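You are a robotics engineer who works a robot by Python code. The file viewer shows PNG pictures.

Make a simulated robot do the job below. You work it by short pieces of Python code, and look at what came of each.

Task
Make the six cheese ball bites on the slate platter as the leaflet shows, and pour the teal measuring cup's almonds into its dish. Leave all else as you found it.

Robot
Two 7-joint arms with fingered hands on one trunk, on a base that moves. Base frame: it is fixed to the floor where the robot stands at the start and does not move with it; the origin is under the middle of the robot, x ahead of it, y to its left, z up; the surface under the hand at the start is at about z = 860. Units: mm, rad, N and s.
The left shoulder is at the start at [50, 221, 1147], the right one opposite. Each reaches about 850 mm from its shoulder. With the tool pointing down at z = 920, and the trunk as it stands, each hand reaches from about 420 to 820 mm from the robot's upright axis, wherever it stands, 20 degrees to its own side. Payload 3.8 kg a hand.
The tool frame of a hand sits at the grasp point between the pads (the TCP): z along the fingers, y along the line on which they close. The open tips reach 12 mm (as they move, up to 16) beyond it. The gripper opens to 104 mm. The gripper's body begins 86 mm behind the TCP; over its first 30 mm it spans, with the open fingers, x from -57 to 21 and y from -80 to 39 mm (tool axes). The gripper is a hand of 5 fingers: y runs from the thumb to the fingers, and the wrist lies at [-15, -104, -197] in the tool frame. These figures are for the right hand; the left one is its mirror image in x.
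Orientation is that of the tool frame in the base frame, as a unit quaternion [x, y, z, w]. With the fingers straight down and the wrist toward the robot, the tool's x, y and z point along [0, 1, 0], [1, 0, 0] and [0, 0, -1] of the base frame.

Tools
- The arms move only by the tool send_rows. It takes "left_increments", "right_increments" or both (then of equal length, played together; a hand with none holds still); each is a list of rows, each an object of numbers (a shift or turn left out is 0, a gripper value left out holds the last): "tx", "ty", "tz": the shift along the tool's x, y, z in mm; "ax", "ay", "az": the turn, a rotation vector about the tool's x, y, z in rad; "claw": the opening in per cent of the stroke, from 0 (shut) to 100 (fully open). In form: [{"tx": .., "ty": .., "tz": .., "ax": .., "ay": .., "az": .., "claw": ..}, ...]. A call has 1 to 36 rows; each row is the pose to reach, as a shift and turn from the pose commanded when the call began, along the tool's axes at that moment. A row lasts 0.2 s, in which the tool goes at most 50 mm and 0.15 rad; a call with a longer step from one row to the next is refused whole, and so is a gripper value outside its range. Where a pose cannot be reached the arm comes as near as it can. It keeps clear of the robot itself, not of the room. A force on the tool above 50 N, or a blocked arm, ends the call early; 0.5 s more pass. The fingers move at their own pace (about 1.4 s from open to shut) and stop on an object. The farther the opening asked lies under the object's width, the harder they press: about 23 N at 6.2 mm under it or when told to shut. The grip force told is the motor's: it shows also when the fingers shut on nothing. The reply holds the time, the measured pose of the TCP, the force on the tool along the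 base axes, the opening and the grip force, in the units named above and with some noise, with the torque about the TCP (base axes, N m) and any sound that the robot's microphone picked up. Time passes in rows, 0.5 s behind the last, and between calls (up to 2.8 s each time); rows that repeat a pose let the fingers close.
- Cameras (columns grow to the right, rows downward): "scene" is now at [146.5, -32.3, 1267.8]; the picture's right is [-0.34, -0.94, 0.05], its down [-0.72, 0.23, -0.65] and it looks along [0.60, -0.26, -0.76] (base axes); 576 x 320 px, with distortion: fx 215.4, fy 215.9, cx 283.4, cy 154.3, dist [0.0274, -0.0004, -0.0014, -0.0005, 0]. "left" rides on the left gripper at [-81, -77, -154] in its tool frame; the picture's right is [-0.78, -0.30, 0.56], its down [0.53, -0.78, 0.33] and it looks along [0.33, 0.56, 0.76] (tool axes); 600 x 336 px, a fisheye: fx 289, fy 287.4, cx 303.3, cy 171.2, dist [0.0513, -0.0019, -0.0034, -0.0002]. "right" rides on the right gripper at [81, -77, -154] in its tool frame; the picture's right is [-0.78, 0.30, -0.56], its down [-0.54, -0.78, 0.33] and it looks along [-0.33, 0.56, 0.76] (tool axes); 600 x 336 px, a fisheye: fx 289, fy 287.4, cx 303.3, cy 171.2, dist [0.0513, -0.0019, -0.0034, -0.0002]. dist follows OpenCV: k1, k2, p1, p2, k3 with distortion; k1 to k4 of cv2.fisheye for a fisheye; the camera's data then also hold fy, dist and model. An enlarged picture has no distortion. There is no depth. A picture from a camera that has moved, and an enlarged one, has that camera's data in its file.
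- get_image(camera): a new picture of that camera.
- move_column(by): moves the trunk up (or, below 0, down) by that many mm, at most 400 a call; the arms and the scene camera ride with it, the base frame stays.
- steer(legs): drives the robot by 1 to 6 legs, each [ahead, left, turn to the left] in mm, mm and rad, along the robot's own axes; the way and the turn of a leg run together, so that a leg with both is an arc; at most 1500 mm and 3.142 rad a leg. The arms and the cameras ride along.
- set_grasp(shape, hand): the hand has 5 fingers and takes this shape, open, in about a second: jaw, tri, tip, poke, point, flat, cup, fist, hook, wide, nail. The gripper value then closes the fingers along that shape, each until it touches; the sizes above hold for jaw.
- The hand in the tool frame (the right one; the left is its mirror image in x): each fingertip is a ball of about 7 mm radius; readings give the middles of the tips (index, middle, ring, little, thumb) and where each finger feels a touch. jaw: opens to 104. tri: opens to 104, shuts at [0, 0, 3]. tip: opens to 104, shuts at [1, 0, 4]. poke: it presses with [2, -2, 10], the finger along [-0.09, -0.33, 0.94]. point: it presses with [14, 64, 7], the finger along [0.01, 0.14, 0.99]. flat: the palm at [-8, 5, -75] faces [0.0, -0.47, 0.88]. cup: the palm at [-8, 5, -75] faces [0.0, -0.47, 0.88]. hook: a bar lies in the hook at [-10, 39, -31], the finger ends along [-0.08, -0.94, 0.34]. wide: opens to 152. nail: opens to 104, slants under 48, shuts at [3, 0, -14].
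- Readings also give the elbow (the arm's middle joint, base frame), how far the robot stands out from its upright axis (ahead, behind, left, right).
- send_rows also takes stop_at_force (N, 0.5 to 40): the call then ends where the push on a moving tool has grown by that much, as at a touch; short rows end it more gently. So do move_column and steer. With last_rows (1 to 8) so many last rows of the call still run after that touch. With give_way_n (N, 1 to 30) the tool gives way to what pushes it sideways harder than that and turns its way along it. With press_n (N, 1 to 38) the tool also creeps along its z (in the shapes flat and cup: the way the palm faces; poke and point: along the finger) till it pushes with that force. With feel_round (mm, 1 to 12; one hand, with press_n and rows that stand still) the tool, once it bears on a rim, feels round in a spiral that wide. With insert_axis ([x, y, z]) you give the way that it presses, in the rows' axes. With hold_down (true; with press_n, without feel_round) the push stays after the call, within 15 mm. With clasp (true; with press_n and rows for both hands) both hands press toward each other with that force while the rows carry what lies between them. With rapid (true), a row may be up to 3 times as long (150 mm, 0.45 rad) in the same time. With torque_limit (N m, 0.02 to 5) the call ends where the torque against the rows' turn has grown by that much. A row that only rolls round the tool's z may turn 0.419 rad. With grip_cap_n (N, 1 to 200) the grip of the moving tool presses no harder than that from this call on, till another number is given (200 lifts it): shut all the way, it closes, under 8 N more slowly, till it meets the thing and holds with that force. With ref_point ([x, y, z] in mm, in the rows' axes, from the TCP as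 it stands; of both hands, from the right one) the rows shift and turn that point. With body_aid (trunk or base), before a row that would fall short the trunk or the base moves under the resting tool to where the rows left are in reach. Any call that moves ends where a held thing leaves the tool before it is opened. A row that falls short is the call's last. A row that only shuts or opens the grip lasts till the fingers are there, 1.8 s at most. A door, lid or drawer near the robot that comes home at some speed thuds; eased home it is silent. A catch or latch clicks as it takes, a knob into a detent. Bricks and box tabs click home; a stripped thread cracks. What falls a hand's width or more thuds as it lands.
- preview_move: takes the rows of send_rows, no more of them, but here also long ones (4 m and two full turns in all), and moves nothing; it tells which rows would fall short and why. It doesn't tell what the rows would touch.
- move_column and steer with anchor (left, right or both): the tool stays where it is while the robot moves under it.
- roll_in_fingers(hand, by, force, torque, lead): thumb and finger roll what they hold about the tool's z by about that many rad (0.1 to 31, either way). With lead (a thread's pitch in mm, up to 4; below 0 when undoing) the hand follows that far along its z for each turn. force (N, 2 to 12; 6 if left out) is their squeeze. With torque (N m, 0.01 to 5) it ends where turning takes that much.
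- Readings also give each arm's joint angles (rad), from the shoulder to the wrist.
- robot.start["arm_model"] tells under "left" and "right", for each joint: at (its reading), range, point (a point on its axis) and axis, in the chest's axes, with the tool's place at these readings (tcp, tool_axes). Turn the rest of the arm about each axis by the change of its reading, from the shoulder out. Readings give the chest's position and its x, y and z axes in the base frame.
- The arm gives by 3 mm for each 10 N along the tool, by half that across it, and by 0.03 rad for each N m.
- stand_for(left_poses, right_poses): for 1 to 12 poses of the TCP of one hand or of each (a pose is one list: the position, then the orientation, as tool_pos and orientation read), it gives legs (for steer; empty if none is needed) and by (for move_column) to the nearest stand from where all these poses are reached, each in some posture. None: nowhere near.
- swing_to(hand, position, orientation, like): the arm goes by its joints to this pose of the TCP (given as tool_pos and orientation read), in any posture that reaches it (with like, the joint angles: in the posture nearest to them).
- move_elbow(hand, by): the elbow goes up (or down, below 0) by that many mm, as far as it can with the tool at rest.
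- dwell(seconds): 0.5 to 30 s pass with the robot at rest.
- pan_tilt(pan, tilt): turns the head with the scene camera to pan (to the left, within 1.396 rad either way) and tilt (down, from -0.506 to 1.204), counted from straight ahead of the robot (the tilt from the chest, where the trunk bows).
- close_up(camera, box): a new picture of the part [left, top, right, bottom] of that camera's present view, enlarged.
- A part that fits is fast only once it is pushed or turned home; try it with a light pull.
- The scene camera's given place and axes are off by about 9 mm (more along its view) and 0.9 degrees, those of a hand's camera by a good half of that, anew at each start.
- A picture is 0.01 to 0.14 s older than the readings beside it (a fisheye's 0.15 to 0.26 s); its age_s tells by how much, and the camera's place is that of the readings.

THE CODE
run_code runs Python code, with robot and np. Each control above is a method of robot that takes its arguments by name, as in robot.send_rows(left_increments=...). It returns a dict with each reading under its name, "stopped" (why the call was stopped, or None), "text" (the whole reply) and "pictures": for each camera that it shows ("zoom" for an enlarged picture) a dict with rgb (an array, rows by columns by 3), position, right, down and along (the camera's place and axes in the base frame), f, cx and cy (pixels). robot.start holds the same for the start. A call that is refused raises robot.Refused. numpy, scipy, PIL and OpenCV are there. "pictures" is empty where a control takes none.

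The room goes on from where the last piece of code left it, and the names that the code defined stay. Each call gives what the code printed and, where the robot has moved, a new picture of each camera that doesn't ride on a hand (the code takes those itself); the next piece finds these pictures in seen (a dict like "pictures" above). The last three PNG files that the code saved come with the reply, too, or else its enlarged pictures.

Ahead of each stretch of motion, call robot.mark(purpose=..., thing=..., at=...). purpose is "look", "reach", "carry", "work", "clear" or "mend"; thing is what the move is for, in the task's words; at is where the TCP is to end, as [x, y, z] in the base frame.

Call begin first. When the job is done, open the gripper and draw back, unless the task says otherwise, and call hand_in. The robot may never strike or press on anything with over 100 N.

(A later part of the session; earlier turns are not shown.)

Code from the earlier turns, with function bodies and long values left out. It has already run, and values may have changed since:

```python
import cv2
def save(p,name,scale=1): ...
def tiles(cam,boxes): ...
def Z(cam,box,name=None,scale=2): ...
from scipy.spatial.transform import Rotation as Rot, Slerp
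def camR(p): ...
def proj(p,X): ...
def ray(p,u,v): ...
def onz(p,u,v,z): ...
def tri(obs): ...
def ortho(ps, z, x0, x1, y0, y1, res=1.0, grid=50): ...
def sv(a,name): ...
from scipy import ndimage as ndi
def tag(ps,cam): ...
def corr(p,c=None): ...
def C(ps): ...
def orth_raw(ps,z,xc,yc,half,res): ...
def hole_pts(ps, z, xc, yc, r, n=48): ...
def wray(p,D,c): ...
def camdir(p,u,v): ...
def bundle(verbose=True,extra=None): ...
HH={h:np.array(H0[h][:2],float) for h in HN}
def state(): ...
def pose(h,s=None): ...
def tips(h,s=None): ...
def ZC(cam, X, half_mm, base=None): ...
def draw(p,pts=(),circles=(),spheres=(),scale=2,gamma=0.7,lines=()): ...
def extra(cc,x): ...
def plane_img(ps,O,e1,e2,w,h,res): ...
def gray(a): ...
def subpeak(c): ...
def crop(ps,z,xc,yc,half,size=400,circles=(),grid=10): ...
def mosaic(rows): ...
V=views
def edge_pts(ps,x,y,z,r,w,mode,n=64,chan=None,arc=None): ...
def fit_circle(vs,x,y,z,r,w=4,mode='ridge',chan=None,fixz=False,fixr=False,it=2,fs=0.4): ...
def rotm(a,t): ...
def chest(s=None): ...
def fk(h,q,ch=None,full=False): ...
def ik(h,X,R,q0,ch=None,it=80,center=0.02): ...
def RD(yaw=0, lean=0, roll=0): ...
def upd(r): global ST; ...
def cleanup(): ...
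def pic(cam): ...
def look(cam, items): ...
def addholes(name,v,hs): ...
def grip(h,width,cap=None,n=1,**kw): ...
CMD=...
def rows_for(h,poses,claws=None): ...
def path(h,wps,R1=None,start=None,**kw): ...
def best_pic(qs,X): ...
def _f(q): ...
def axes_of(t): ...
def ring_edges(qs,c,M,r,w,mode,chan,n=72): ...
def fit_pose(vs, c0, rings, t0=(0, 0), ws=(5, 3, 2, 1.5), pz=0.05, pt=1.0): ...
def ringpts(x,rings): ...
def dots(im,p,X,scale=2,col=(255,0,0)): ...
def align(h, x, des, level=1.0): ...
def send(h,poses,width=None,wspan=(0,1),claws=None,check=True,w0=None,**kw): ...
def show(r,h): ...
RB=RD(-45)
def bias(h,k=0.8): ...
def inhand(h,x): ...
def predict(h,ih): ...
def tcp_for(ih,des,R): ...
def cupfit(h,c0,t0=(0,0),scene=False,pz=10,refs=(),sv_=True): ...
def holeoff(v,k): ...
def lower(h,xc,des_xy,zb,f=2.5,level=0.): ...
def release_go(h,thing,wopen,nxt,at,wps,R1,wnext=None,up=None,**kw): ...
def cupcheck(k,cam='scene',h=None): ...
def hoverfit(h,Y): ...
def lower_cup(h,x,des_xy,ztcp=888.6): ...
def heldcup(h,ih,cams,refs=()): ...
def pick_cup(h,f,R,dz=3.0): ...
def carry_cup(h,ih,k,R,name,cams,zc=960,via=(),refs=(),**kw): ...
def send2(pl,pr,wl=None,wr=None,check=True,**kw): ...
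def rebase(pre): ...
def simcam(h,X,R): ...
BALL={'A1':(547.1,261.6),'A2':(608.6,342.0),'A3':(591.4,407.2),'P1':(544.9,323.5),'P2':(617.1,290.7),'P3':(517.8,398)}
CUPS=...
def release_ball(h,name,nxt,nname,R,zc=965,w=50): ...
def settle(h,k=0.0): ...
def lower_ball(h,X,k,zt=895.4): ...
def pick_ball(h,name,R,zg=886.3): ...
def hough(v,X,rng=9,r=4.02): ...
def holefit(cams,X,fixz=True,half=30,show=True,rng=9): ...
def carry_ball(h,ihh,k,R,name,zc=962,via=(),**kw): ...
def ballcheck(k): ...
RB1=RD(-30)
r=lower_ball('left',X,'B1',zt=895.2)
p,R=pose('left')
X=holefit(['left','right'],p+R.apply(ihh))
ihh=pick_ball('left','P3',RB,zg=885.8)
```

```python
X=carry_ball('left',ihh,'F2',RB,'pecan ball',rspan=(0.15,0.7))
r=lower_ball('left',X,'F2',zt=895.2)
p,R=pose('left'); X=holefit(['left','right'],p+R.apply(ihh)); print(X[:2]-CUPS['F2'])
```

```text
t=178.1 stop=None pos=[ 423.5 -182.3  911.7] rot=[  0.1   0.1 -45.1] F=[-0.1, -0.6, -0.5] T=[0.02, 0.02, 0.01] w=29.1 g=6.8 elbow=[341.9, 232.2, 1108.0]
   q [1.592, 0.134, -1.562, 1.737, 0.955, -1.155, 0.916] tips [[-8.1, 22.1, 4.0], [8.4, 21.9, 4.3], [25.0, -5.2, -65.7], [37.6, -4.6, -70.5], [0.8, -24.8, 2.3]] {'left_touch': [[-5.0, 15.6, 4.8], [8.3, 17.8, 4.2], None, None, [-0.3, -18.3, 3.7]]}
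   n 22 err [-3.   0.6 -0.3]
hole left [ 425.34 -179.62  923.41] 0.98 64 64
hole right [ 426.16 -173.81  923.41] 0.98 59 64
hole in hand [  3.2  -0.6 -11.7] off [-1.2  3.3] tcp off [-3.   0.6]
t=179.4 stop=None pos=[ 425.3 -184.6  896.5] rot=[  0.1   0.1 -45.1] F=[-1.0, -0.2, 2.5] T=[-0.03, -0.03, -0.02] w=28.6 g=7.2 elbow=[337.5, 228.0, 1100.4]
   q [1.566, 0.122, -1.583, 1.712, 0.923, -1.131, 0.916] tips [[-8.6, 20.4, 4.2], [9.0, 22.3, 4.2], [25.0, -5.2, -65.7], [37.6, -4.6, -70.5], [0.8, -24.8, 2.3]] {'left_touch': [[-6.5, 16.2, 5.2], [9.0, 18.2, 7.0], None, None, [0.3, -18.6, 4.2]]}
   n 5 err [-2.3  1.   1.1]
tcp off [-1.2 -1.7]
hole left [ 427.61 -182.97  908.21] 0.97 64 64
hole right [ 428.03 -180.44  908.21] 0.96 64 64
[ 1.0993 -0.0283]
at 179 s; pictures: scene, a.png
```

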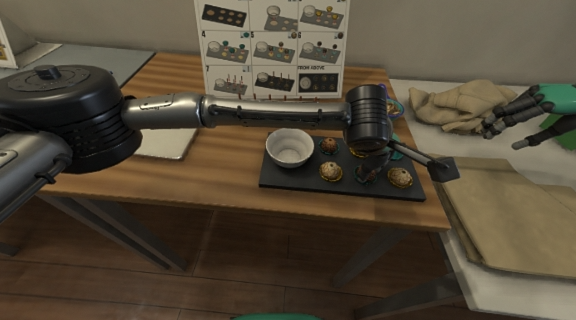

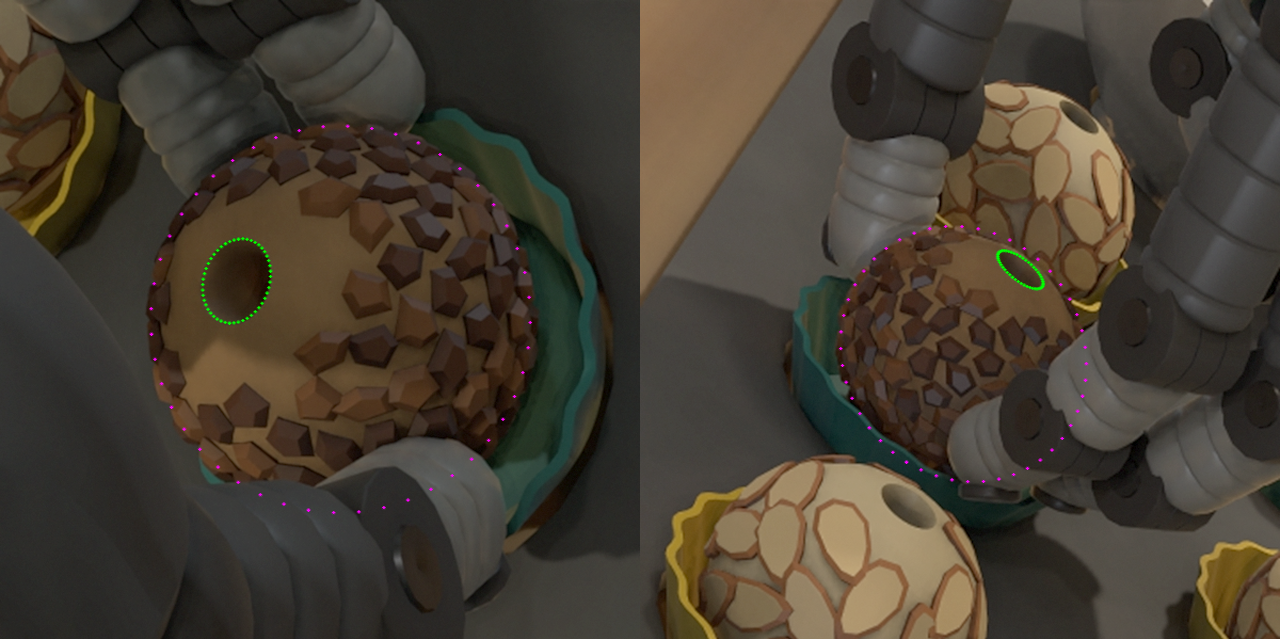

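```python
def release_ball(h,name,nxt,nname,R,zc=962,w=50,ease_up=0.0,tgt=None):
    robot.mark(purpose='clear',thing=name,at=[float(x) for x in CMD[h][0]+[0,0,40]])
    if ease_up:
        P=(CMD[h][0]+[0,0,ease_up],CMD[h][1]); r=send(h,[P,P],claws=[None,100*w/104])
    else: r=grip(h,w)
    if nxt is None: return
    c=CMD[h][0]; b=BALL[nxt]
    robot.mark(purpose='reach',thing=nname,at=[b[0],b[1],886])
    r=send(h,path(h,[(c[0],c[1],zc),(b[0],b[1],zc),(b[0],b[1],918)],R,blend=45,v=48,rspan=(0.25,0.85)),width=54,w0=w,wspan=(0.4,0.5))
    assert not r['stopped']
release_ball('left','pecan ball','P2','pecan ball',RB,ease_up=0.8)
ballcheck('F2'); im=cupcheck('F2')
ihh=pick_ball('left','P2',RB,zg=885.8)
```

```text
t=181.3 stop=None pos=[ 425.3 -184.8  896.3] rot=[  0.1   0.1 -45.1] F=[0.4, 0.0, -0.5] T=[0.0, 0.04, -0.01] w=50.1 g=0.1 elbow=[337.5, 228.0, 1100.4]
   q [1.566, 0.12, -1.583, 1.71, 0.923, -1.133, 0.916] tips [[-7.6, 32.9, 3.5], [9.4, 31.7, 3.8], [24.1, -7.7, -56.5], [36.4, -8.5, -62.4], [-0.1, -34.2, 2.9]] {}
   n 2 err [-2.3  0.8  0.1]
t=184.9 stop=None pos=[615.6 290.5 916. ] rot=[  0.    0.2 -45.1] F=[0.0, -0.2, -0.1] T=[0.0, -0.02, -0.01] w=53.3 g=0.1 elbow=[227.7, 448.0, 1108.0]
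   q [1.466, 0.979, -1.297, 1.316, 1.747, -1.037, -0.56] tips [[-8.0, 34.1, 3.2], [7.8, 34.6, 3.7], [24.7, -7.0, -56.6], [35.9, -8.1, -62.0], [0.1, -35.5, 2.8]] {}
   n 15 err [-1.4 -0.3 -2. ]
F2 scene z905.9 (array([ 426.1 , -181.8 ,  905.9 ,    4.02]), 64, 64) 0.99 [-0.4  1.1]
check F2 [ 1.1 -0.9  0.1] [ 0.4 -0.1] [(59, 67), (24, 56)]
hole left [617.16 291.33 898.6 ] 0.99 64 64
t=186.1 stop=None pos=[616.8 290.7 885.1] rot=[  0.    0.2 -45.1] F=[0.4, -0.4, 0.0] T=[-0.04, -0.02, 0.01] w=53.3 g=0.1 elbow=[232.6, 443.9, 1094.1]
   q [1.41, 0.962, -1.297, 1.286, 1.745, -0.988, -0.597] tips [[-8.0, 34.1, 3.2], [7.8, 34.6, 3.7], [24.7, -7.0, -56.6], [35.9, -8.1, -62.0], [0.1, -35.5, 2.8]] {}
   n 4 err [-0.8 -1.  -1.7]
t=187.4 stop=None pos=[616.8 290.8 885.5] rot=[  0.1   0.1 -45.1] F=[0.7, 0.1, 0.5] T=[-0.02, 0.0, 0.03] w=29.6 g=4.7 elbow=[232.6, 443.9, 1094.1]
   q [1.41, 0.963, -1.297, 1.286, 1.745, -0.988, -0.595] tips [[-10.1, 21.7, 4.5], [9.0, 22.5, 3.8], [24.2, -6.6, -61.3], [35.8, -7.8, -66.2], [-0.2, -24.3, 2.6]] {'left_mean force': [0.08, -0.19, 0.44], 'left_touch': [[-5.9, 17.8, 6.2], [5.6, 18.5, 5.7], None, None, [2.1, -18.8, 4.4]]}
hole left [617.99 290.02 898.6 ] 0.86 53 64
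hole in hand [  0.3   1.4 -13.1]
at 187 s; pictures: scene, c.png, a.png
```

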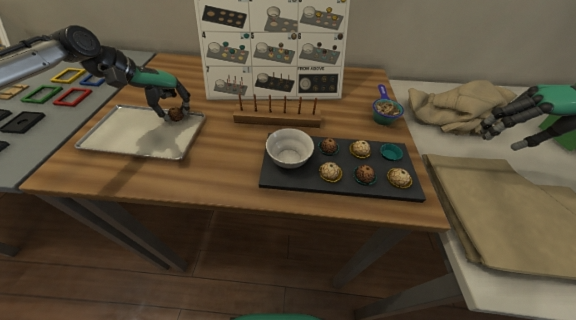

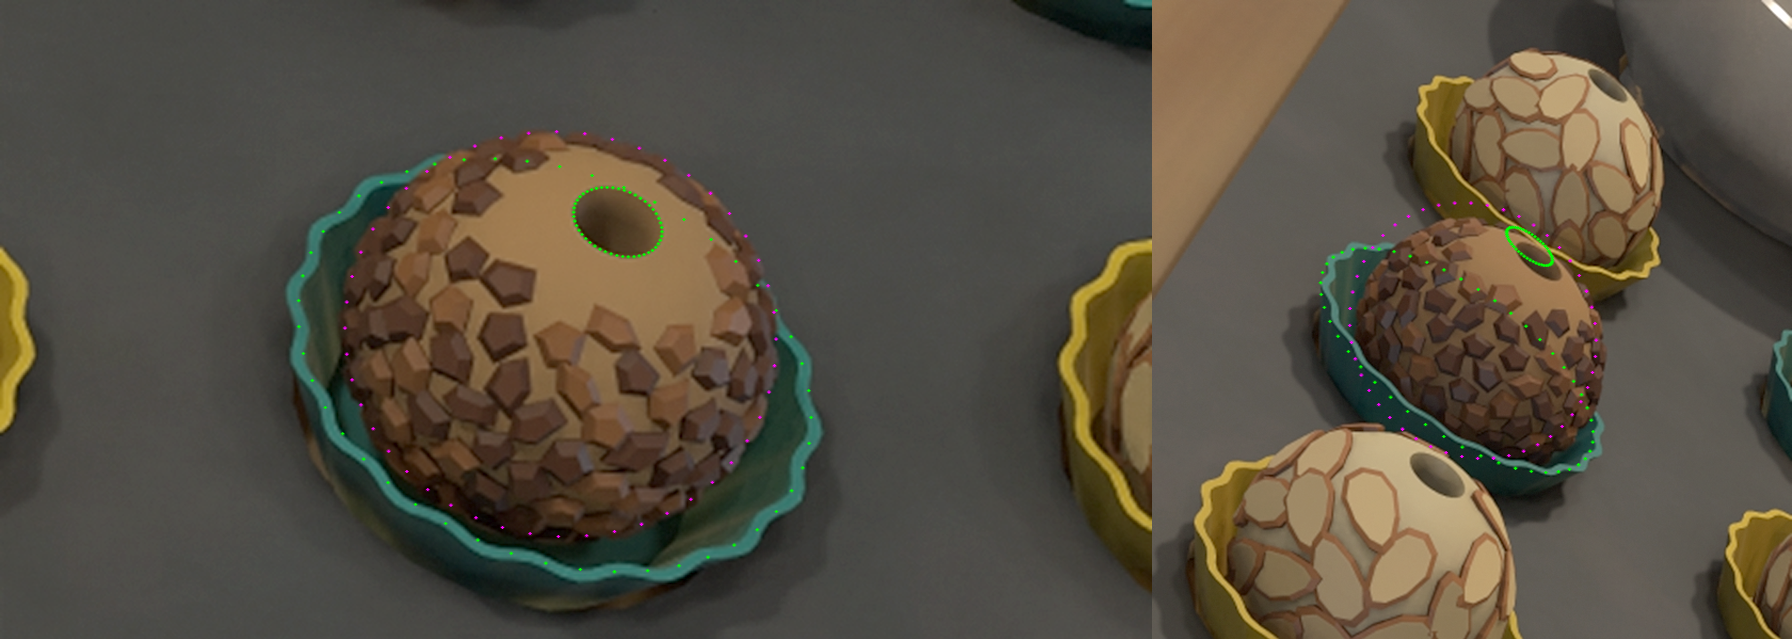

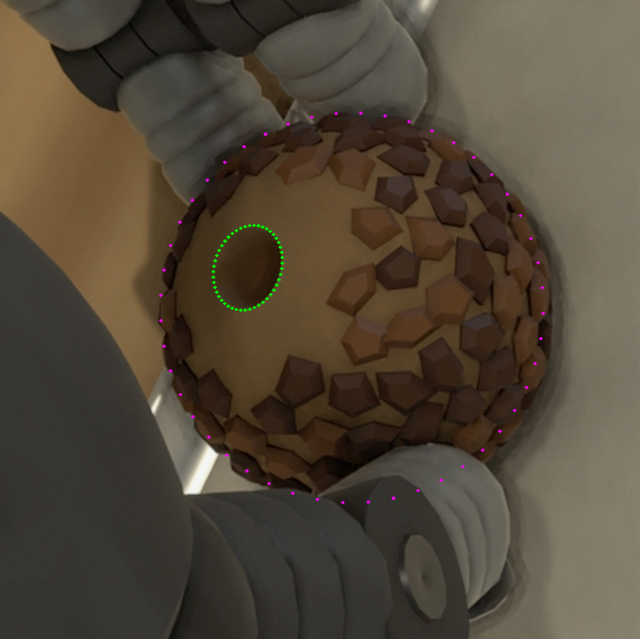

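```python
CUPS['B3']=HH['B3']+[1.2,-1.6]
X=carry_ball('left',ihh,'B3',RD(-50),'pecan ball',rspan=(0.15,0.7))
r=lower_ball('left',X,'B3',zt=895.6)
p,R=pose('left'); X=holefit(['left','right'],p+R.apply(ihh)); print(X[:2]-CUPS['B3'])
```

```text
t=192.3 stop=None pos=[ 492.4 -264.9  910.5] rot=[ -0.2  -0.2 -50. ] F=[0.1, -0.2, -0.7] T=[0.01, 0.03, 0.01] w=26.8 g=4.7 elbow=[327.6, 136.9, 1116.0]
   q [1.593, -0.19, -1.55, 1.14, 1.126, -0.986, 0.552] tips [[-8.6, 20.1, 3.9], [8.5, 21.0, 3.8], [25.3, -4.1, -63.8], [35.6, -6.1, -69.0], [-0.2, -24.3, 2.6]] {'left_touch': [[-5.5, 16.3, 6.2], [6.0, 16.0, 6.9], None, None, [1.1, -19.0, 5.0]]}
   n 21 err [-3.3 -2.  -1.5]
hole left [ 491.68 -265.67  923.61] 0.96 64 64
hole right [ 493.43 -268.28  923.61] 0.97 64 64
hole in hand [ -1.1   0.2 -13.1] off [-4.  -2.7] tcp off [-3.3 -2. ]
t=193.7 stop=None pos=[ 495.3 -262.9  895.9] rot=[ -0.2  -0.2 -50. ] F=[0.1, 0.3, 0.3] T=[-0.02, -0.01, -0.05] w=26.8 g=4.4 elbow=[326.5, 139.2, 1105.2]
   q [1.567, -0.188, -1.562, 1.124, 1.108, -0.962, 0.545] tips [[-8.6, 20.1, 3.9], [8.5, 21.0, 3.8], [25.3, -4.1, -63.8], [35.6, -6.1, -69.0], [-0.2, -24.3, 2.6]] {'left_touch': [[-7.0, 15.9, 6.6], [6.6, 16.3, 5.1], None, None, [1.7, -19.1, 5.0]]}
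   n 5 err [-3.  -0.4 -0.5]
tcp off [-0.4  0. ]
hole left [ 495.89 -263.95  909.01] 0.97 64 64
hole right [ 496.94 -264.05  909.01] 0.97 64 64
[ 0.165  -1.0002]
at 194 s; pictures: scene, a.png
```

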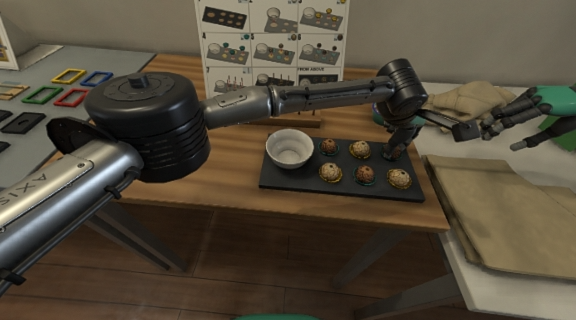

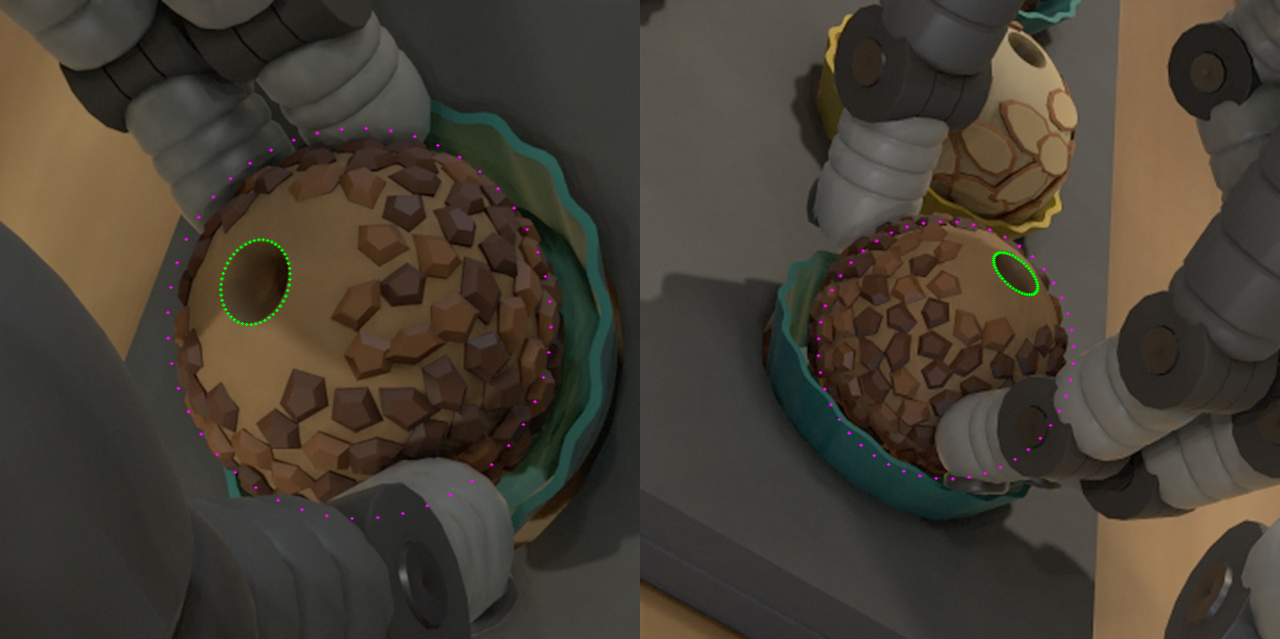

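```python
release_ball('left','pecan ball',None,None,None)
c=CMD['left'][0]
STK=[np.array([637.5-2.05*i,114-39.5*i,938.5]) for i in range(6)]
robot.mark(purpose='reach',thing='pretzel stick',at=[637,114,932])
r=send('left',path('left',[(c[0],c[1],965),(560,-110,985)],RB,blend=40,v=42,rspan=(0.3,1)))
r=upd(robot.set_grasp(shape='tip',hand='left')); show(r,'left')
r=send('left',path('left',[(STK[0][0],STK[0][1],985),(STK[0][0],STK[0][1],960)],RB,blend=22,v=32),width=24,w0=104,wspan=(0,0.8))
Xb=ballcheck('B3'); im=cupcheck('B3')
v=look('left',[(STK[0]-[0,0,15],50)]); s=look('scene',[(STK[0]-[0,0,10],50)]); w=look('right',[(STK[0]-[0,0,10],60)])
L=[(x-[0,0,53],x) for x in STK]; sp=[(x,7) for x in tips('left')[[0,4]]]
sv(np.hstack([draw(v[1],lines=L,spheres=sp,scale=1.3),draw(w[1],lines=L,spheres=sp,scale=1.3)]),'a.png'); sv(draw(s[1],lines=L,spheres=sp),'b.png'); cleanup()
```

```text
t=195.4 stop=None pos=[ 495.3 -262.8  895.8] rot=[ -0.2  -0.2 -50. ] F=[-0.3, 0.2, 0.5] T=[0.02, -0.02, -0.01] w=49.7 g=0.1 elbow=[326.5, 139.2, 1105.2]
   q [1.567, -0.188, -1.562, 1.124, 1.11, -0.963, 0.545] tips [[-8.8, 32.7, 4.3], [8.0, 31.5, 5.0], [24.9, -5.1, -55.5], [36.1, -8.1, -61.7], [-0.4, -33.7, 3.0]] {'left_mean force': [-0.18, 0.0, 0.29]}
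t=197.6 stop=None pos=[ 558.4 -109.5  984.5] rot=[  0.2  -0.2 -45.3] F=[0.7, 0.0, -0.2] T=[0.0, -0.02, -0.01] w=49.7 g=0.0 elbow=[340.2, 262.8, 1144.0]
   q [1.705, 0.243, -1.45, 1.419, 1.285, -1.089, 0.429] tips [[-8.8, 32.7, 4.3], [8.0, 31.5, 5.0], [24.9, -7.1, -55.0], [36.1, -8.1, -61.7], [-0.4, -33.7, 3.0]] {}
   n 8 err [-1.6  0.5 -0.5]
t=198.5 stop=None pos=[ 557.2 -109.6  983.5] rot=[  0.2   0.  -45.3] F=[0.3, 0.0, 0.1] T=[0.0, 0.02, 0.03] w=97.0 g=0.1 elbow=[340.2, 262.8, 1144.0]
   q [1.705, 0.241, -1.45, 1.417, 1.285, -1.089, 0.429] tips [[-0.1, 58.2, 2.5], [8.8, -3.2, -43.7], [24.9, -7.1, -55.0], [36.1, -8.1, -61.7], [0.6, -58.7, 1.6]] {}
t=201.0 stop=None pos=[635.4 113.9 959.4] rot=[  0.2   0.  -45.3] F=[-1.2, 0.0, -0.2] T=[-0.02, 0.01, -0.01] w=23.0 g=0.0 elbow=[299.2, 374.4, 1119.5]
   q [1.583, 0.651, -1.34, 1.335, 1.518, -1.051, -0.147] tips [[-0.4, 18.2, 4.0], [8.9, -4.4, -47.3], [24.9, -7.1, -55.0], [36.0, -8.2, -60.3], [-0.8, -20.1, 3.7]] {}
   n 10 err [-2.1 -0.1 -0.6]
B3 scene z905.9 (array([ 493.66, -259.15,  905.9 ,    4.02]), 64, 64) 0.99 [-2.1  3.8]
check B3 [0.6 0.  0. ] [1.9 2.2] [(42, 63), (37, 63)]
at 201 s; pictures: scene, c.png, a.png, b.png
```

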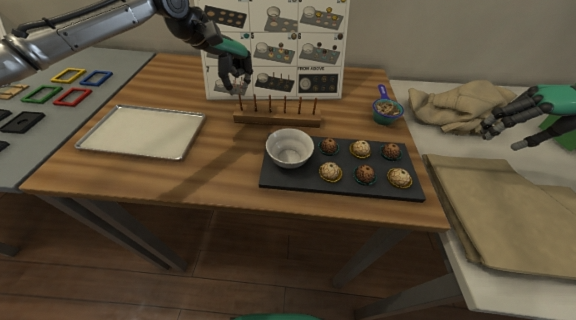

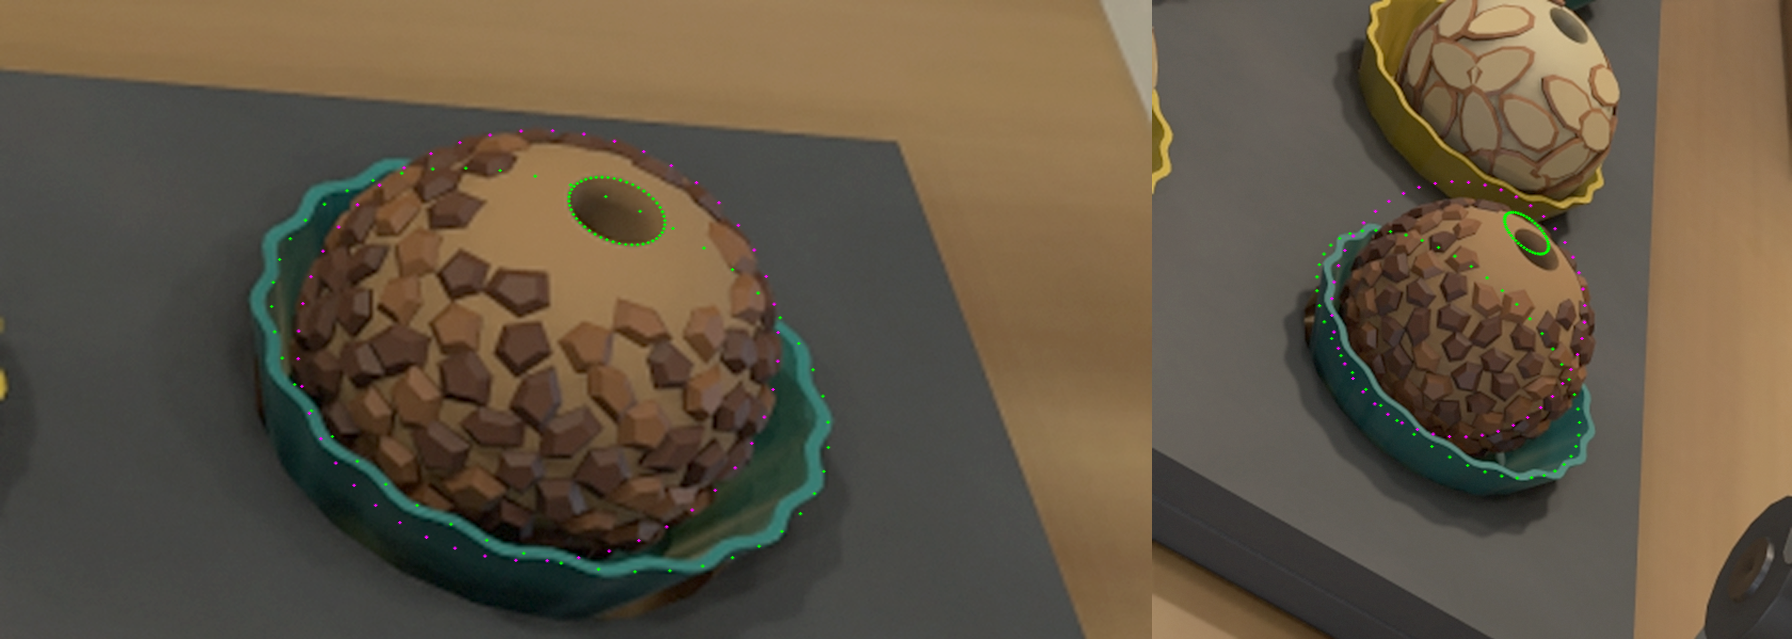

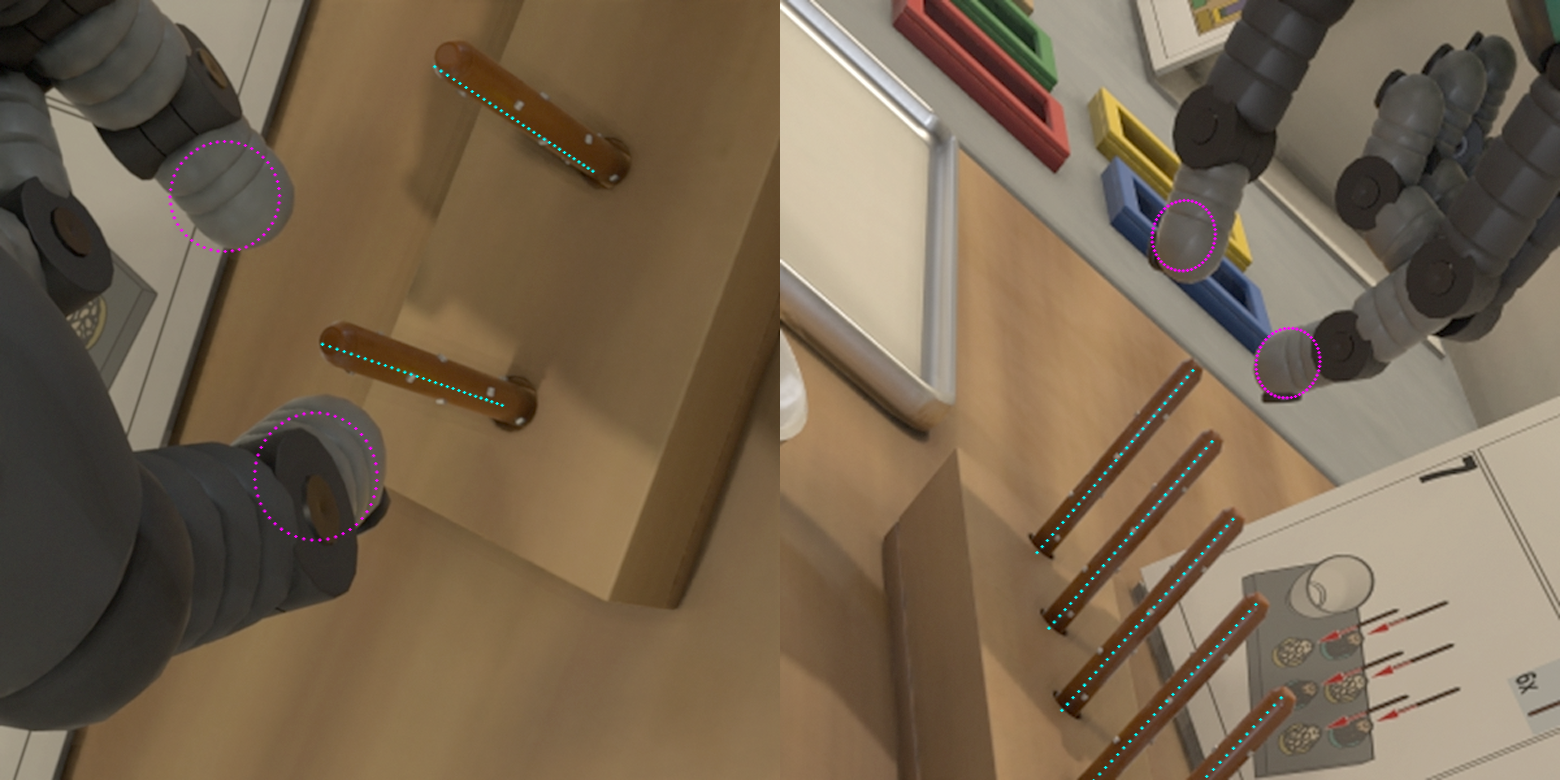

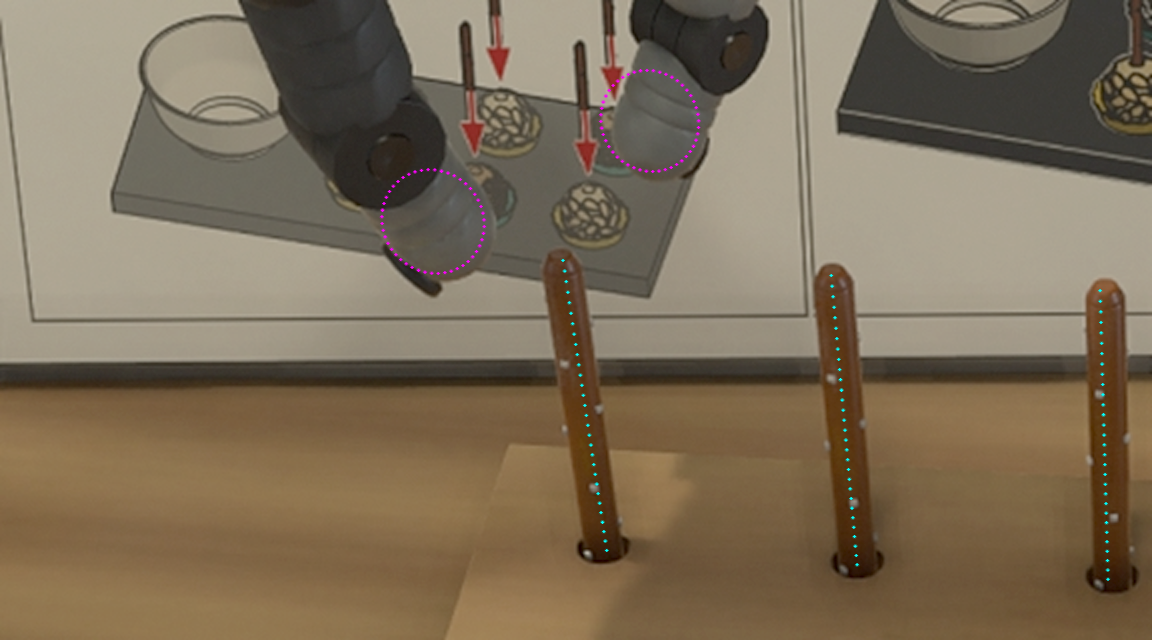

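```python
def strip(v,A,B,wd=9,res=0.1,dt=0.25):
    qs=C(v); o=qs[0]['position']; A=np.array(A,float); B=np.array(B,float); L=np.linalg.norm(B-A); e=(B-A)/L
    n=np.cross(e,(A+B)/2-o); n/=np.linalg.norm(n)
    t=np.arange(0,L,dt); s=np.arange(-wd,wd+res/2,res); P=A+t[:,None,None]*e+s[None,:,None]*n
    q=best_pic(qs,(A+B)/2); uv=proj(q,P.reshape(-1,3)).astype(np.float32); sh=P.shape[:2]
    im=cv2.remap(q['rgb'],uv[:,0].reshape(sh),uv[:,1].reshape(sh),cv2.INTER_CUBIC,borderMode=cv2.BORDER_REPLICATE)
    return im,t,s,e,n,o
def stickness(im):
    f=im.astype(float)+6; return np.log(f[...,0]/f[...,2])+0.8*np.log(f[...,0]/f[...,1])
def line_in_view(v,A,B,rad=2.9,rng=6,slope=0.2):
    im,t,s,e,n,o=strip(v,A,B,wd=rng+rad+3); g=ndi.gaussian_filter(stickness(im),(2,2)); d=np.gradient(g,axis=1)*10
    d=np.tanh(d/0.25); k=int(round(rad/0.1)); sc=np.roll(d,k,1)-np.roll(d,-k,1); tm=t.mean(); best=(-9,0,0); I=np.arange(len(t))
    cs=np.arange(-rng,rng,0.1)
    for m in np.arange(-slope,slope+1e-6,0.004):
        J=(cs[:,None]+m*(t-tm)[None,:]-s[0])/0.1; val=ndi.map_coordinates(sc,[np.broadcast_to(I,J.shape),J],order=1,mode='nearest').mean(1)
        j=np.argmax(val)
        if val[j]>best[0]: best=(val[j],cs[j],m)
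    sc_,c,m=best; A2=np.array(A)+n*(c+m*(0-tm)); B2=np.array(A)+e*t[-1]+n*(c+m*(t[-1]-tm))
    N=np.cross(A2-o,B2-o); N/=np.linalg.norm(N)
    return dict(A=A2,B=B2,N=N,o=o,sc=sc_,c=c,m=m)
def line3(ls,z0,z1):
    out=[]
    for z in (z0,z1):
        M=np.array([l['N'][:2] for l in ls]); b=np.array([l['N']@l['o']-l['N'][2]*z for l in ls]); out.append(np.array([*np.linalg.lstsq(M,b,rcond=None)[0],z]))
    return out
for rad in (2.6,2.8,3.0,3.2): print(rad,[round(line_in_view(u,STK[0]-[0,0,48],STK[0]-[0,0,6],rad)['sc'],2) for u in (v,s,w)])
for i in range(6):
    ls=[line_in_view(V[k],STK[i]-[0,0,48],STK[i]-[0,0,6]) for k in ('P4','P5','P6','R0')]
    print(i,[round(l['sc'],2) for l in ls],np.round(line3([l for l in ls if l['sc']>0.8],890,928),1).tolist())
ls=[line_in_view(u,STK[0]-[0,0,48],STK[0]-[0,0,6]) for u in (v,s,w)]; print([(round(l['c'],1),round(l['m'],3),round(l['sc'],2)) for l in ls])
```

```text
2.6 [np.float64(1.9), np.float64(1.92), np.float64(1.91)]
2.8 [np.float64(2.0), np.float64(1.92), np.float64(1.83)]
3.0 [np.float64(1.93), np.float64(1.86), np.float64(1.41)]
3.2 [np.float64(1.72), np.float64(1.63), np.float64(1.01)]
0 [np.float64(1.96), np.float64(1.92), np.float64(1.92), np.float64(1.88)] [[635.1, 113.9, 890.0], [634.9, 113.9, 928.0]]
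1 [np.float64(1.99), np.float64(1.97), np.float64(1.96), np.float64(1.89)] [[632.8, 74.0, 890.0], [632.9, 74.1, 928.0]]
2 [np.float64(1.98), np.float64(1.99), np.float64(1.98), np.float64(1.89)] [[630.5, 34.1, 890.0], [630.8, 34.2, 928.0]]
3 [np.float64(1.73), np.float64(1.8), np.float64(1.99), np.float64(1.92)] [[628.4, -5.8, 890.0], [628.6, -5.8, 928.0]]
4 [np.float64(1.98), np.float64(1.96), np.float64(1.99), np.float64(1.36)] [[626.3, -45.7, 890.0], [627.5, -45.9, 928.0]]
5 [np.float64(1.94), np.float64(1.92), np.float64(1.98), np.float64(1.95)] [[624.8, -85.6, 890.0], [624.8, -85.6, 928.0]]
[(np.float64(-0.7), np.float64(0.0), np.float64(1.99)), (np.float64(0.4), np.float64(0.0), np.float64(1.91)), (np.float64(0.2), np.float64(0.0), np.float64(1.7))]
at 201 s; pictures: none, as the robot has not moved
```

```python
STK=[np.array([635.8-2.15*i,113.9-39.9*i,938.5]) for i in range(6)]
def stick_in_tool(h,A,B,cams):
    ls=[];vs=[]
    for c in cams:
        v=look(c,[((np.array(A)+B)/2,np.linalg.norm(np.array(A)-B)/2+16)])
        if len(v)>1: l=line_in_view(v,A,B,2.75); l['cam']=c; ls.append(l); vs.append(v)
    print([(l['cam'],round(l['c'],1),round(l['m'],3),round(l['sc'],2)) for l in ls]); return ls,vs
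def pick_stick(h,i,R):
    g=np.array([STK[i][0],STK[i][1],933.0])
    r=send(h,path(h,[g+(CMD[h][0]-pose(h)[0])*[0.8,0.8,0.4]],R,v=12)); assert not r['stopped']
    r=grip(h,0,cap=8)
    return r
r=pick_stick('left',0,RB)
ls,vs=stick_in_tool('left',STK[0]-[0,0,50],STK[0]-[0,0,18],['left','scene','right'])
sv(np.hstack([draw(u[1],lines=[(l['A'],l['B'])],scale=600/u[1]['rgb'].shape[0])[:599] for u,l in zip(vs,ls)]),'a.png')
u=look('left',[(pose('left')[0],30)]); s=look('scene',[(pose('left')[0],25)]); sv(np.hstack([draw(u[1],scale=640/600),draw(s[1])]),'b.png'); cleanup()
```

```text
t=202.5 stop=None pos=[636.3 114.5 932.2] rot=[  0.2   0.  -45.3] F=[0.7, -0.3, 0.7] T=[-0.02, -0.02, 0.05] w=22.5 g=0.1 elbow=[295.7, 375.3, 1109.5]
   q [1.538, 0.649, -1.347, 1.33, 1.499, -1.011, -0.159] tips [[-0.4, 18.2, 4.0], [8.9, -4.4, -47.3], [24.9, -7.1, -55.0], [36.0, -8.2, -60.3], [-0.8, -20.1, 3.7]] {}
   n 5 err [-1.2  0.5 -1. ]
t=204.1 stop=None pos=[636.3 114.3 932.6] rot=[  0.2   0.  -45.3] F=[-1.1, -0.1, 0.1] T=[0.02, 0.01, 0.01] w=0.0 g=3.7 elbow=[295.7, 375.3, 1109.5]
   q [1.538, 0.649, -1.346, 1.33, 1.499, -1.011, -0.157] tips [[-1.9, 3.7, 4.7], [8.2, -4.7, -51.9], [24.6, -7.1, -60.2], [36.5, -8.0, -65.5], [-1.1, -12.0, 4.1]] {'left_mean force': [0.05, -0.01, 0.26], 'left_touch': [[0.0, -0.9, 4.4], None, None, None, [0.7, -6.7, 2.9]]}
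[('left', np.float64(1.3), np.float64(0.016), np.float64(1.41)), ('scene', np.float64(1.8), np.float64(0.028), np.float64(1.8)), ('right', np.float64(0.1), np.float64(0.016), np.float64(1.95))]
at 204 s; pictures: scene, b.png
```

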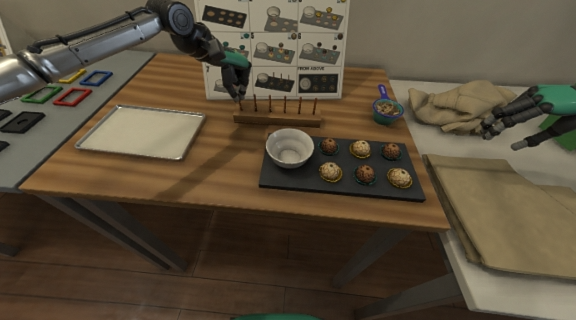

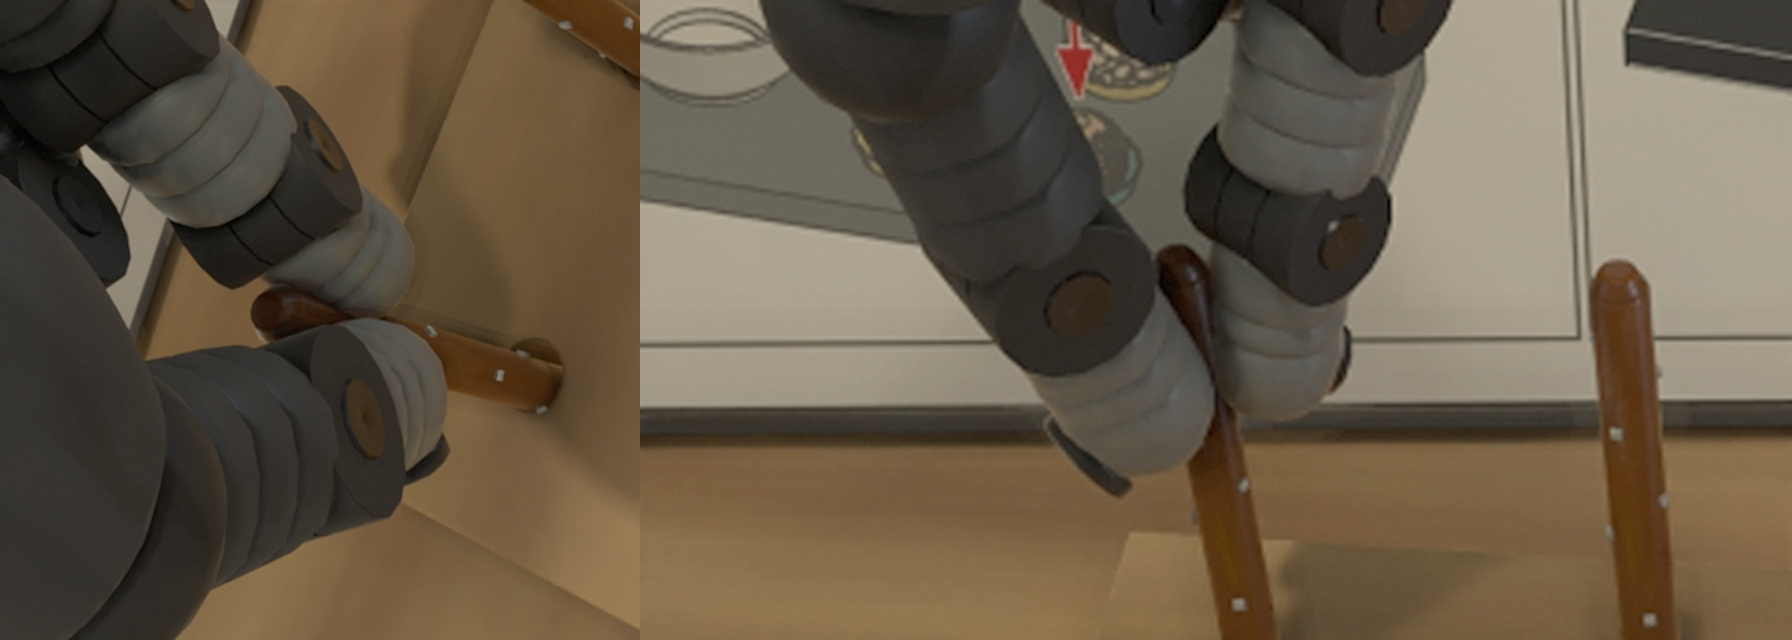

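```python
HOLE={}
for k in CUPS:
    v=look('scene',[((*CUPS[k],890),32)]); X0,sc=hough(v,(*CUPS[k],905.9)); HOLE[k]=fit_circle([v],*X0,4.02,w=1,mode='edge',chan=[-1,0,0],fixz=True,fixr=True,it=1)[0][:3]; print(k,HOLE[k],round(sc,2))
robot.mark(purpose='carry',thing='pretzel stick',at=[432,-106,950])
c=CMD['left'][0]
r=send('left',path('left',[c+[-1.5,1.5,12],c+[-1.5,1.5,36]],RB,v=10)); assert not r['stopped']
p,R=pose('left'); top=p+R.apply([0.5,-3.8,0])
ls,vs=stick_in_tool('left',top-[0,0,55],top-[0,0,16],['left','scene','right'])
A,B=line3(ls,top[2]-60,top[2]); print(A,B,R.inv().apply(A-p),R.inv().apply(B-p))
e=(A-B)/np.linalg.norm(A-B)
def tipview(cams,X,half=24):
    ims=[]
    for c in cams:
        u=look(c,[(X,half)])
        if len(u)>1: ims.append(u)
    return ims
us=tipview(['left','scene','right'],A,32)
sv(np.hstack([dots(draw(u[1],scale=600/u[1]['rgb'].shape[0]),u[1],[B+e*t for t in (40,50,55,60,65,70)],600/u[1]['rgb'].shape[0],(0,255,0))[:599] for u in us]),'a.png'); cleanup()
```

```text
F1 [ 432.09 -106.02  905.9 ] 0.99
F2 [ 426.13 -181.86  905.9 ] 1.0
F3 [ 418.3  -253.91  905.9 ] 0.99
B1 [ 506.29 -113.31  905.9 ] 1.0
B2 [ 501.05 -190.74  905.9 ] 0.99
B3 [ 493.61 -259.21  905.9 ] 0.99
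t=205.8 stop=None pos=[635.5 114.7 968.5] rot=[  0.2   0.  -45.3] F=[0.3, 0.3, -0.3] T=[-0.03, 0.02, 0.0] w=0.0 g=3.4 elbow=[299.3, 376.7, 1124.8]
   q [1.604, 0.653, -1.342, 1.333, 1.532, -1.066, -0.147] tips [[-2.2, 5.2, 3.9], [7.3, -4.3, -53.7], [25.6, -6.2, -61.7], [36.2, -7.3, -68.2], [0.2, -11.1, 2.9]] {'left_touch': [[0.0, 0.9, 4.1], None, None, None, [1.0, -5.2, 3.1]]}
   n 6 err [-0.5 -0.8 -0.7]
[('left', np.float64(1.0), np.float64(-0.068), np.float64(1.76)), ('scene', np.float64(0.6), np.float64(-0.06), np.float64(1.98)), ('right', np.float64(-0.9), np.float64(-0.076), np.float64(1.95))]
[633.224  120.148  908.5054] [636.4683 116.4824 968.5054] [ 2.0545 -5.4092 60.0061] [ 1.9416 -0.587   0.0003]
at 206 s; pictures: scene
```

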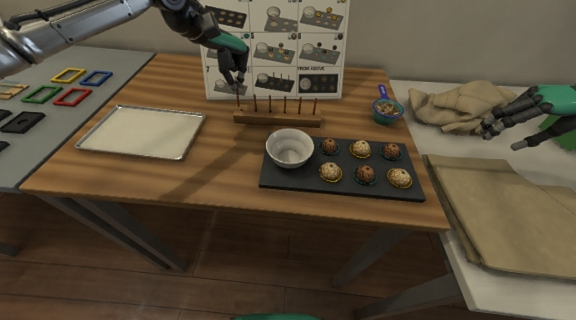

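```python
def sq(im):
    h,w=im.shape[:2]; 
    if w>h: a=(w-h)//2; im=im[:,a:a+h]
    return cv2.resize(im,(620,620),interpolation=cv2.INTER_AREA)
sv(np.hstack([sq(dots(draw(u[1],scale=2),u[1],[B+e*t for t in (40,50,55,60,65,70)],2,(0,255,0))) for u in us]),'a.png')
```

```text
at 206 s; pictures: a.png
```

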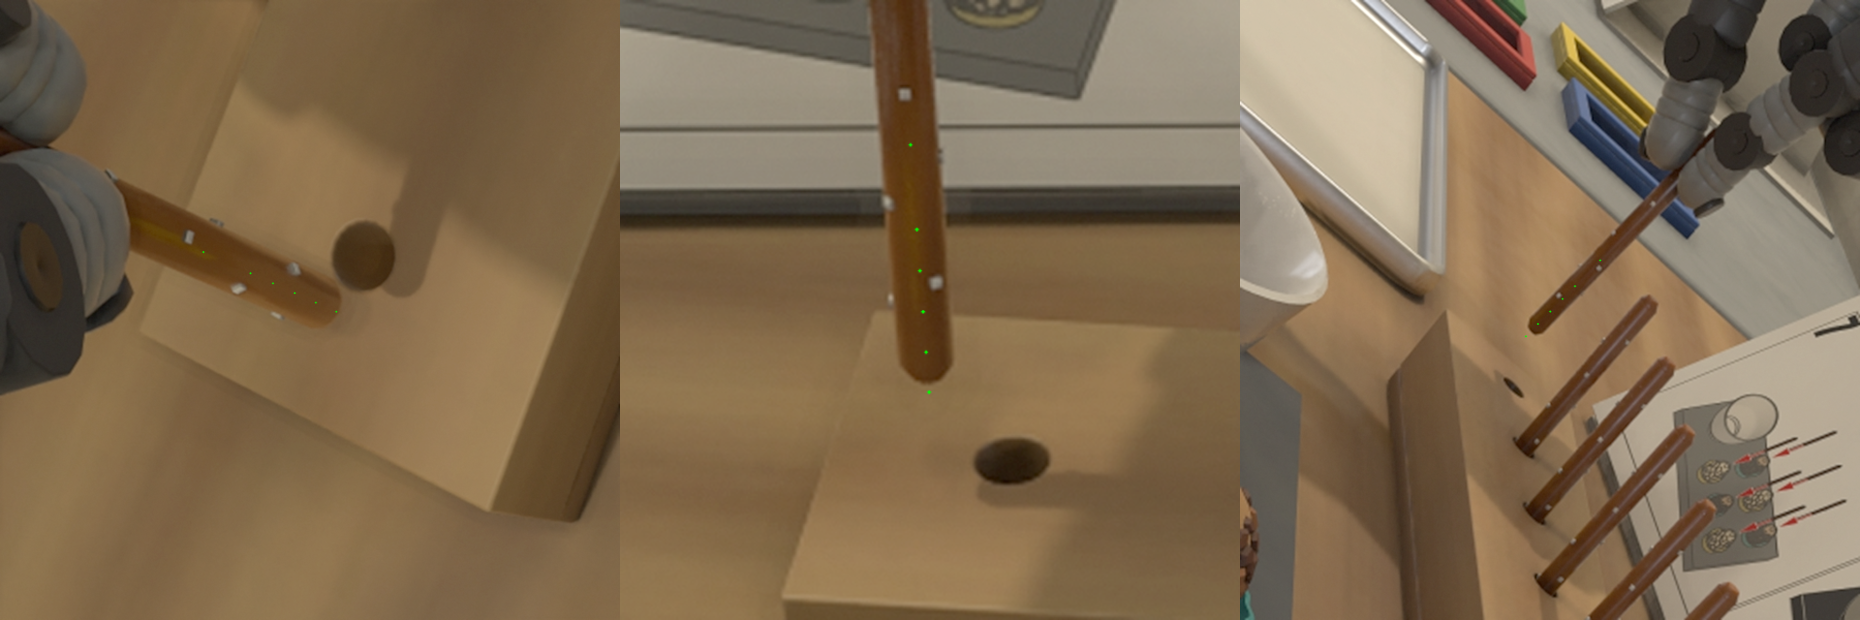

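```python
def plumb(R,e_tool):
    e=R.apply(e_tool); ax=np.cross(e,[0,0,-1]); return Rot.from_rotvec(ax/max(np.linalg.norm(ax),1e-9)*np.arcsin(np.linalg.norm(ax)))*R
def measure_stick(h,S,k,cams=('left','right'),show=True,anchor=True):
    # S: (tip, axis) in the tool frame. Each picture is anchored on the ball's hole.
    p,R=pose(h); tip=p+R.apply(S[0]); e=R.apply(S[1]); ls=[]; ims=[]
    for c in cams:
        lo=HOLE[k]-[0,0,4]; hi=tip-e*50
        v=look(c,[((lo+hi)/2,np.linalg.norm(hi-lo)/2+12)]); 
        if len(v)<2: continue
        X0,sc=hough(v,HOLE[k],rng=6 if c!='right' else 8)
        d=HOLE[k]-X0; q=corr(v[1]); w=X0-q['position']; w/=np.linalg.norm(w); d=d-w*(d@w)
        z0=max(3.0,HOLE[k][2]+3-tip[2])
        l=line_in_view(v,tip-e*z0,tip-e*46,2.75,rng=7); 
        print(' ',c,'hole sc',round(sc,2),'anchor',d.round(1),'stick c',round(l['c'],1),'m',round(l['m'],3),'sc',round(l['sc'],2))
        im=draw(v[1],circles=[(X0,4)],lines=[(l['A']+(l['A']-l['B'])*0.3,l['B'])],scale=2); ims.append(sq(im))
        if anchor: l['o']=l['o']+d
        ls.append(l)
    A,B=line3(ls,HOLE[k][2],HOLE[k][2]+50); off=A[:2]-HOLE[k][:2]; tilt=np.degrees((B-A)[:2]/50)
    print('axis at hole level: off',off.round(1),'top leans (x,y) deg',tilt.round(1),'tip above',round(tip[2]-HOLE[k][2],1))
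    if show: sv(np.hstack(ims),'a.png')
    cleanup(); return A,B
def carry_stick(h,S,k,R0,via=(),zc=1008,hov=9):
    R=plumb(R0,S[1]); t=HOLE[k]+[0,0,hov]-R.apply(S[0]); c=CMD[h][0]; t=t+np.array([1.5,0,0])
    r=send(h,path(h,[(c[0]-3,c[1],zc),*via,(t[0],t[1],zc),t],R,blend=25,v=34,rspan=(0.15,0.8))); assert not r['stopped']
    return measure_stick(h,S,k)
S=(R.inv().apply(B+e*67.5-p),R.inv().apply(e)); print(S)
A,B=carry_stick('left',S,'F1',RB)
```

```text
(array([ 2.0682, -5.994 , 67.2832]), array([ 0.0019, -0.0801,  0.9968]))
t=208.8 stop=None pos=[ 431.2 -106.7  981.8] rot=[ -1.8  -4.5 -45.4] F=[-0.6, 0.4, 0.4] T=[-0.01, -0.01, -0.03] w=0.0 g=3.3 elbow=[324.2, 314.1, 1140.5]
   q [1.674, 0.426, -1.466, 2.002, 1.04, -1.161, 0.867] tips [[-2.2, 5.2, 3.9], [7.7, -4.3, -56.3], [25.2, -5.6, -61.9], [36.8, -7.6, -67.7], [-1.4, -11.4, 3.3]] {'left_touch': [[-0.2, 0.7, 3.6], None, None, None, [1.3, -4.9, 4.2]]}
   n 13 err [-1.4  1.1 -0.7]
  left hole sc 0.76 anchor [ 0.6 -0.5  0.3] stick c 0.3 m -0.048 sc 1.45
  right hole sc 0.91 anchor [-2.6  0.8  1.1] stick c 2.0 m 0.0 sc 1.86
axis at hole level: off [-4.1  3.1] top leans (x,y) deg [-0.6 -2.7] tip above 8.4
at 209 s; pictures: scene, a.png
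```

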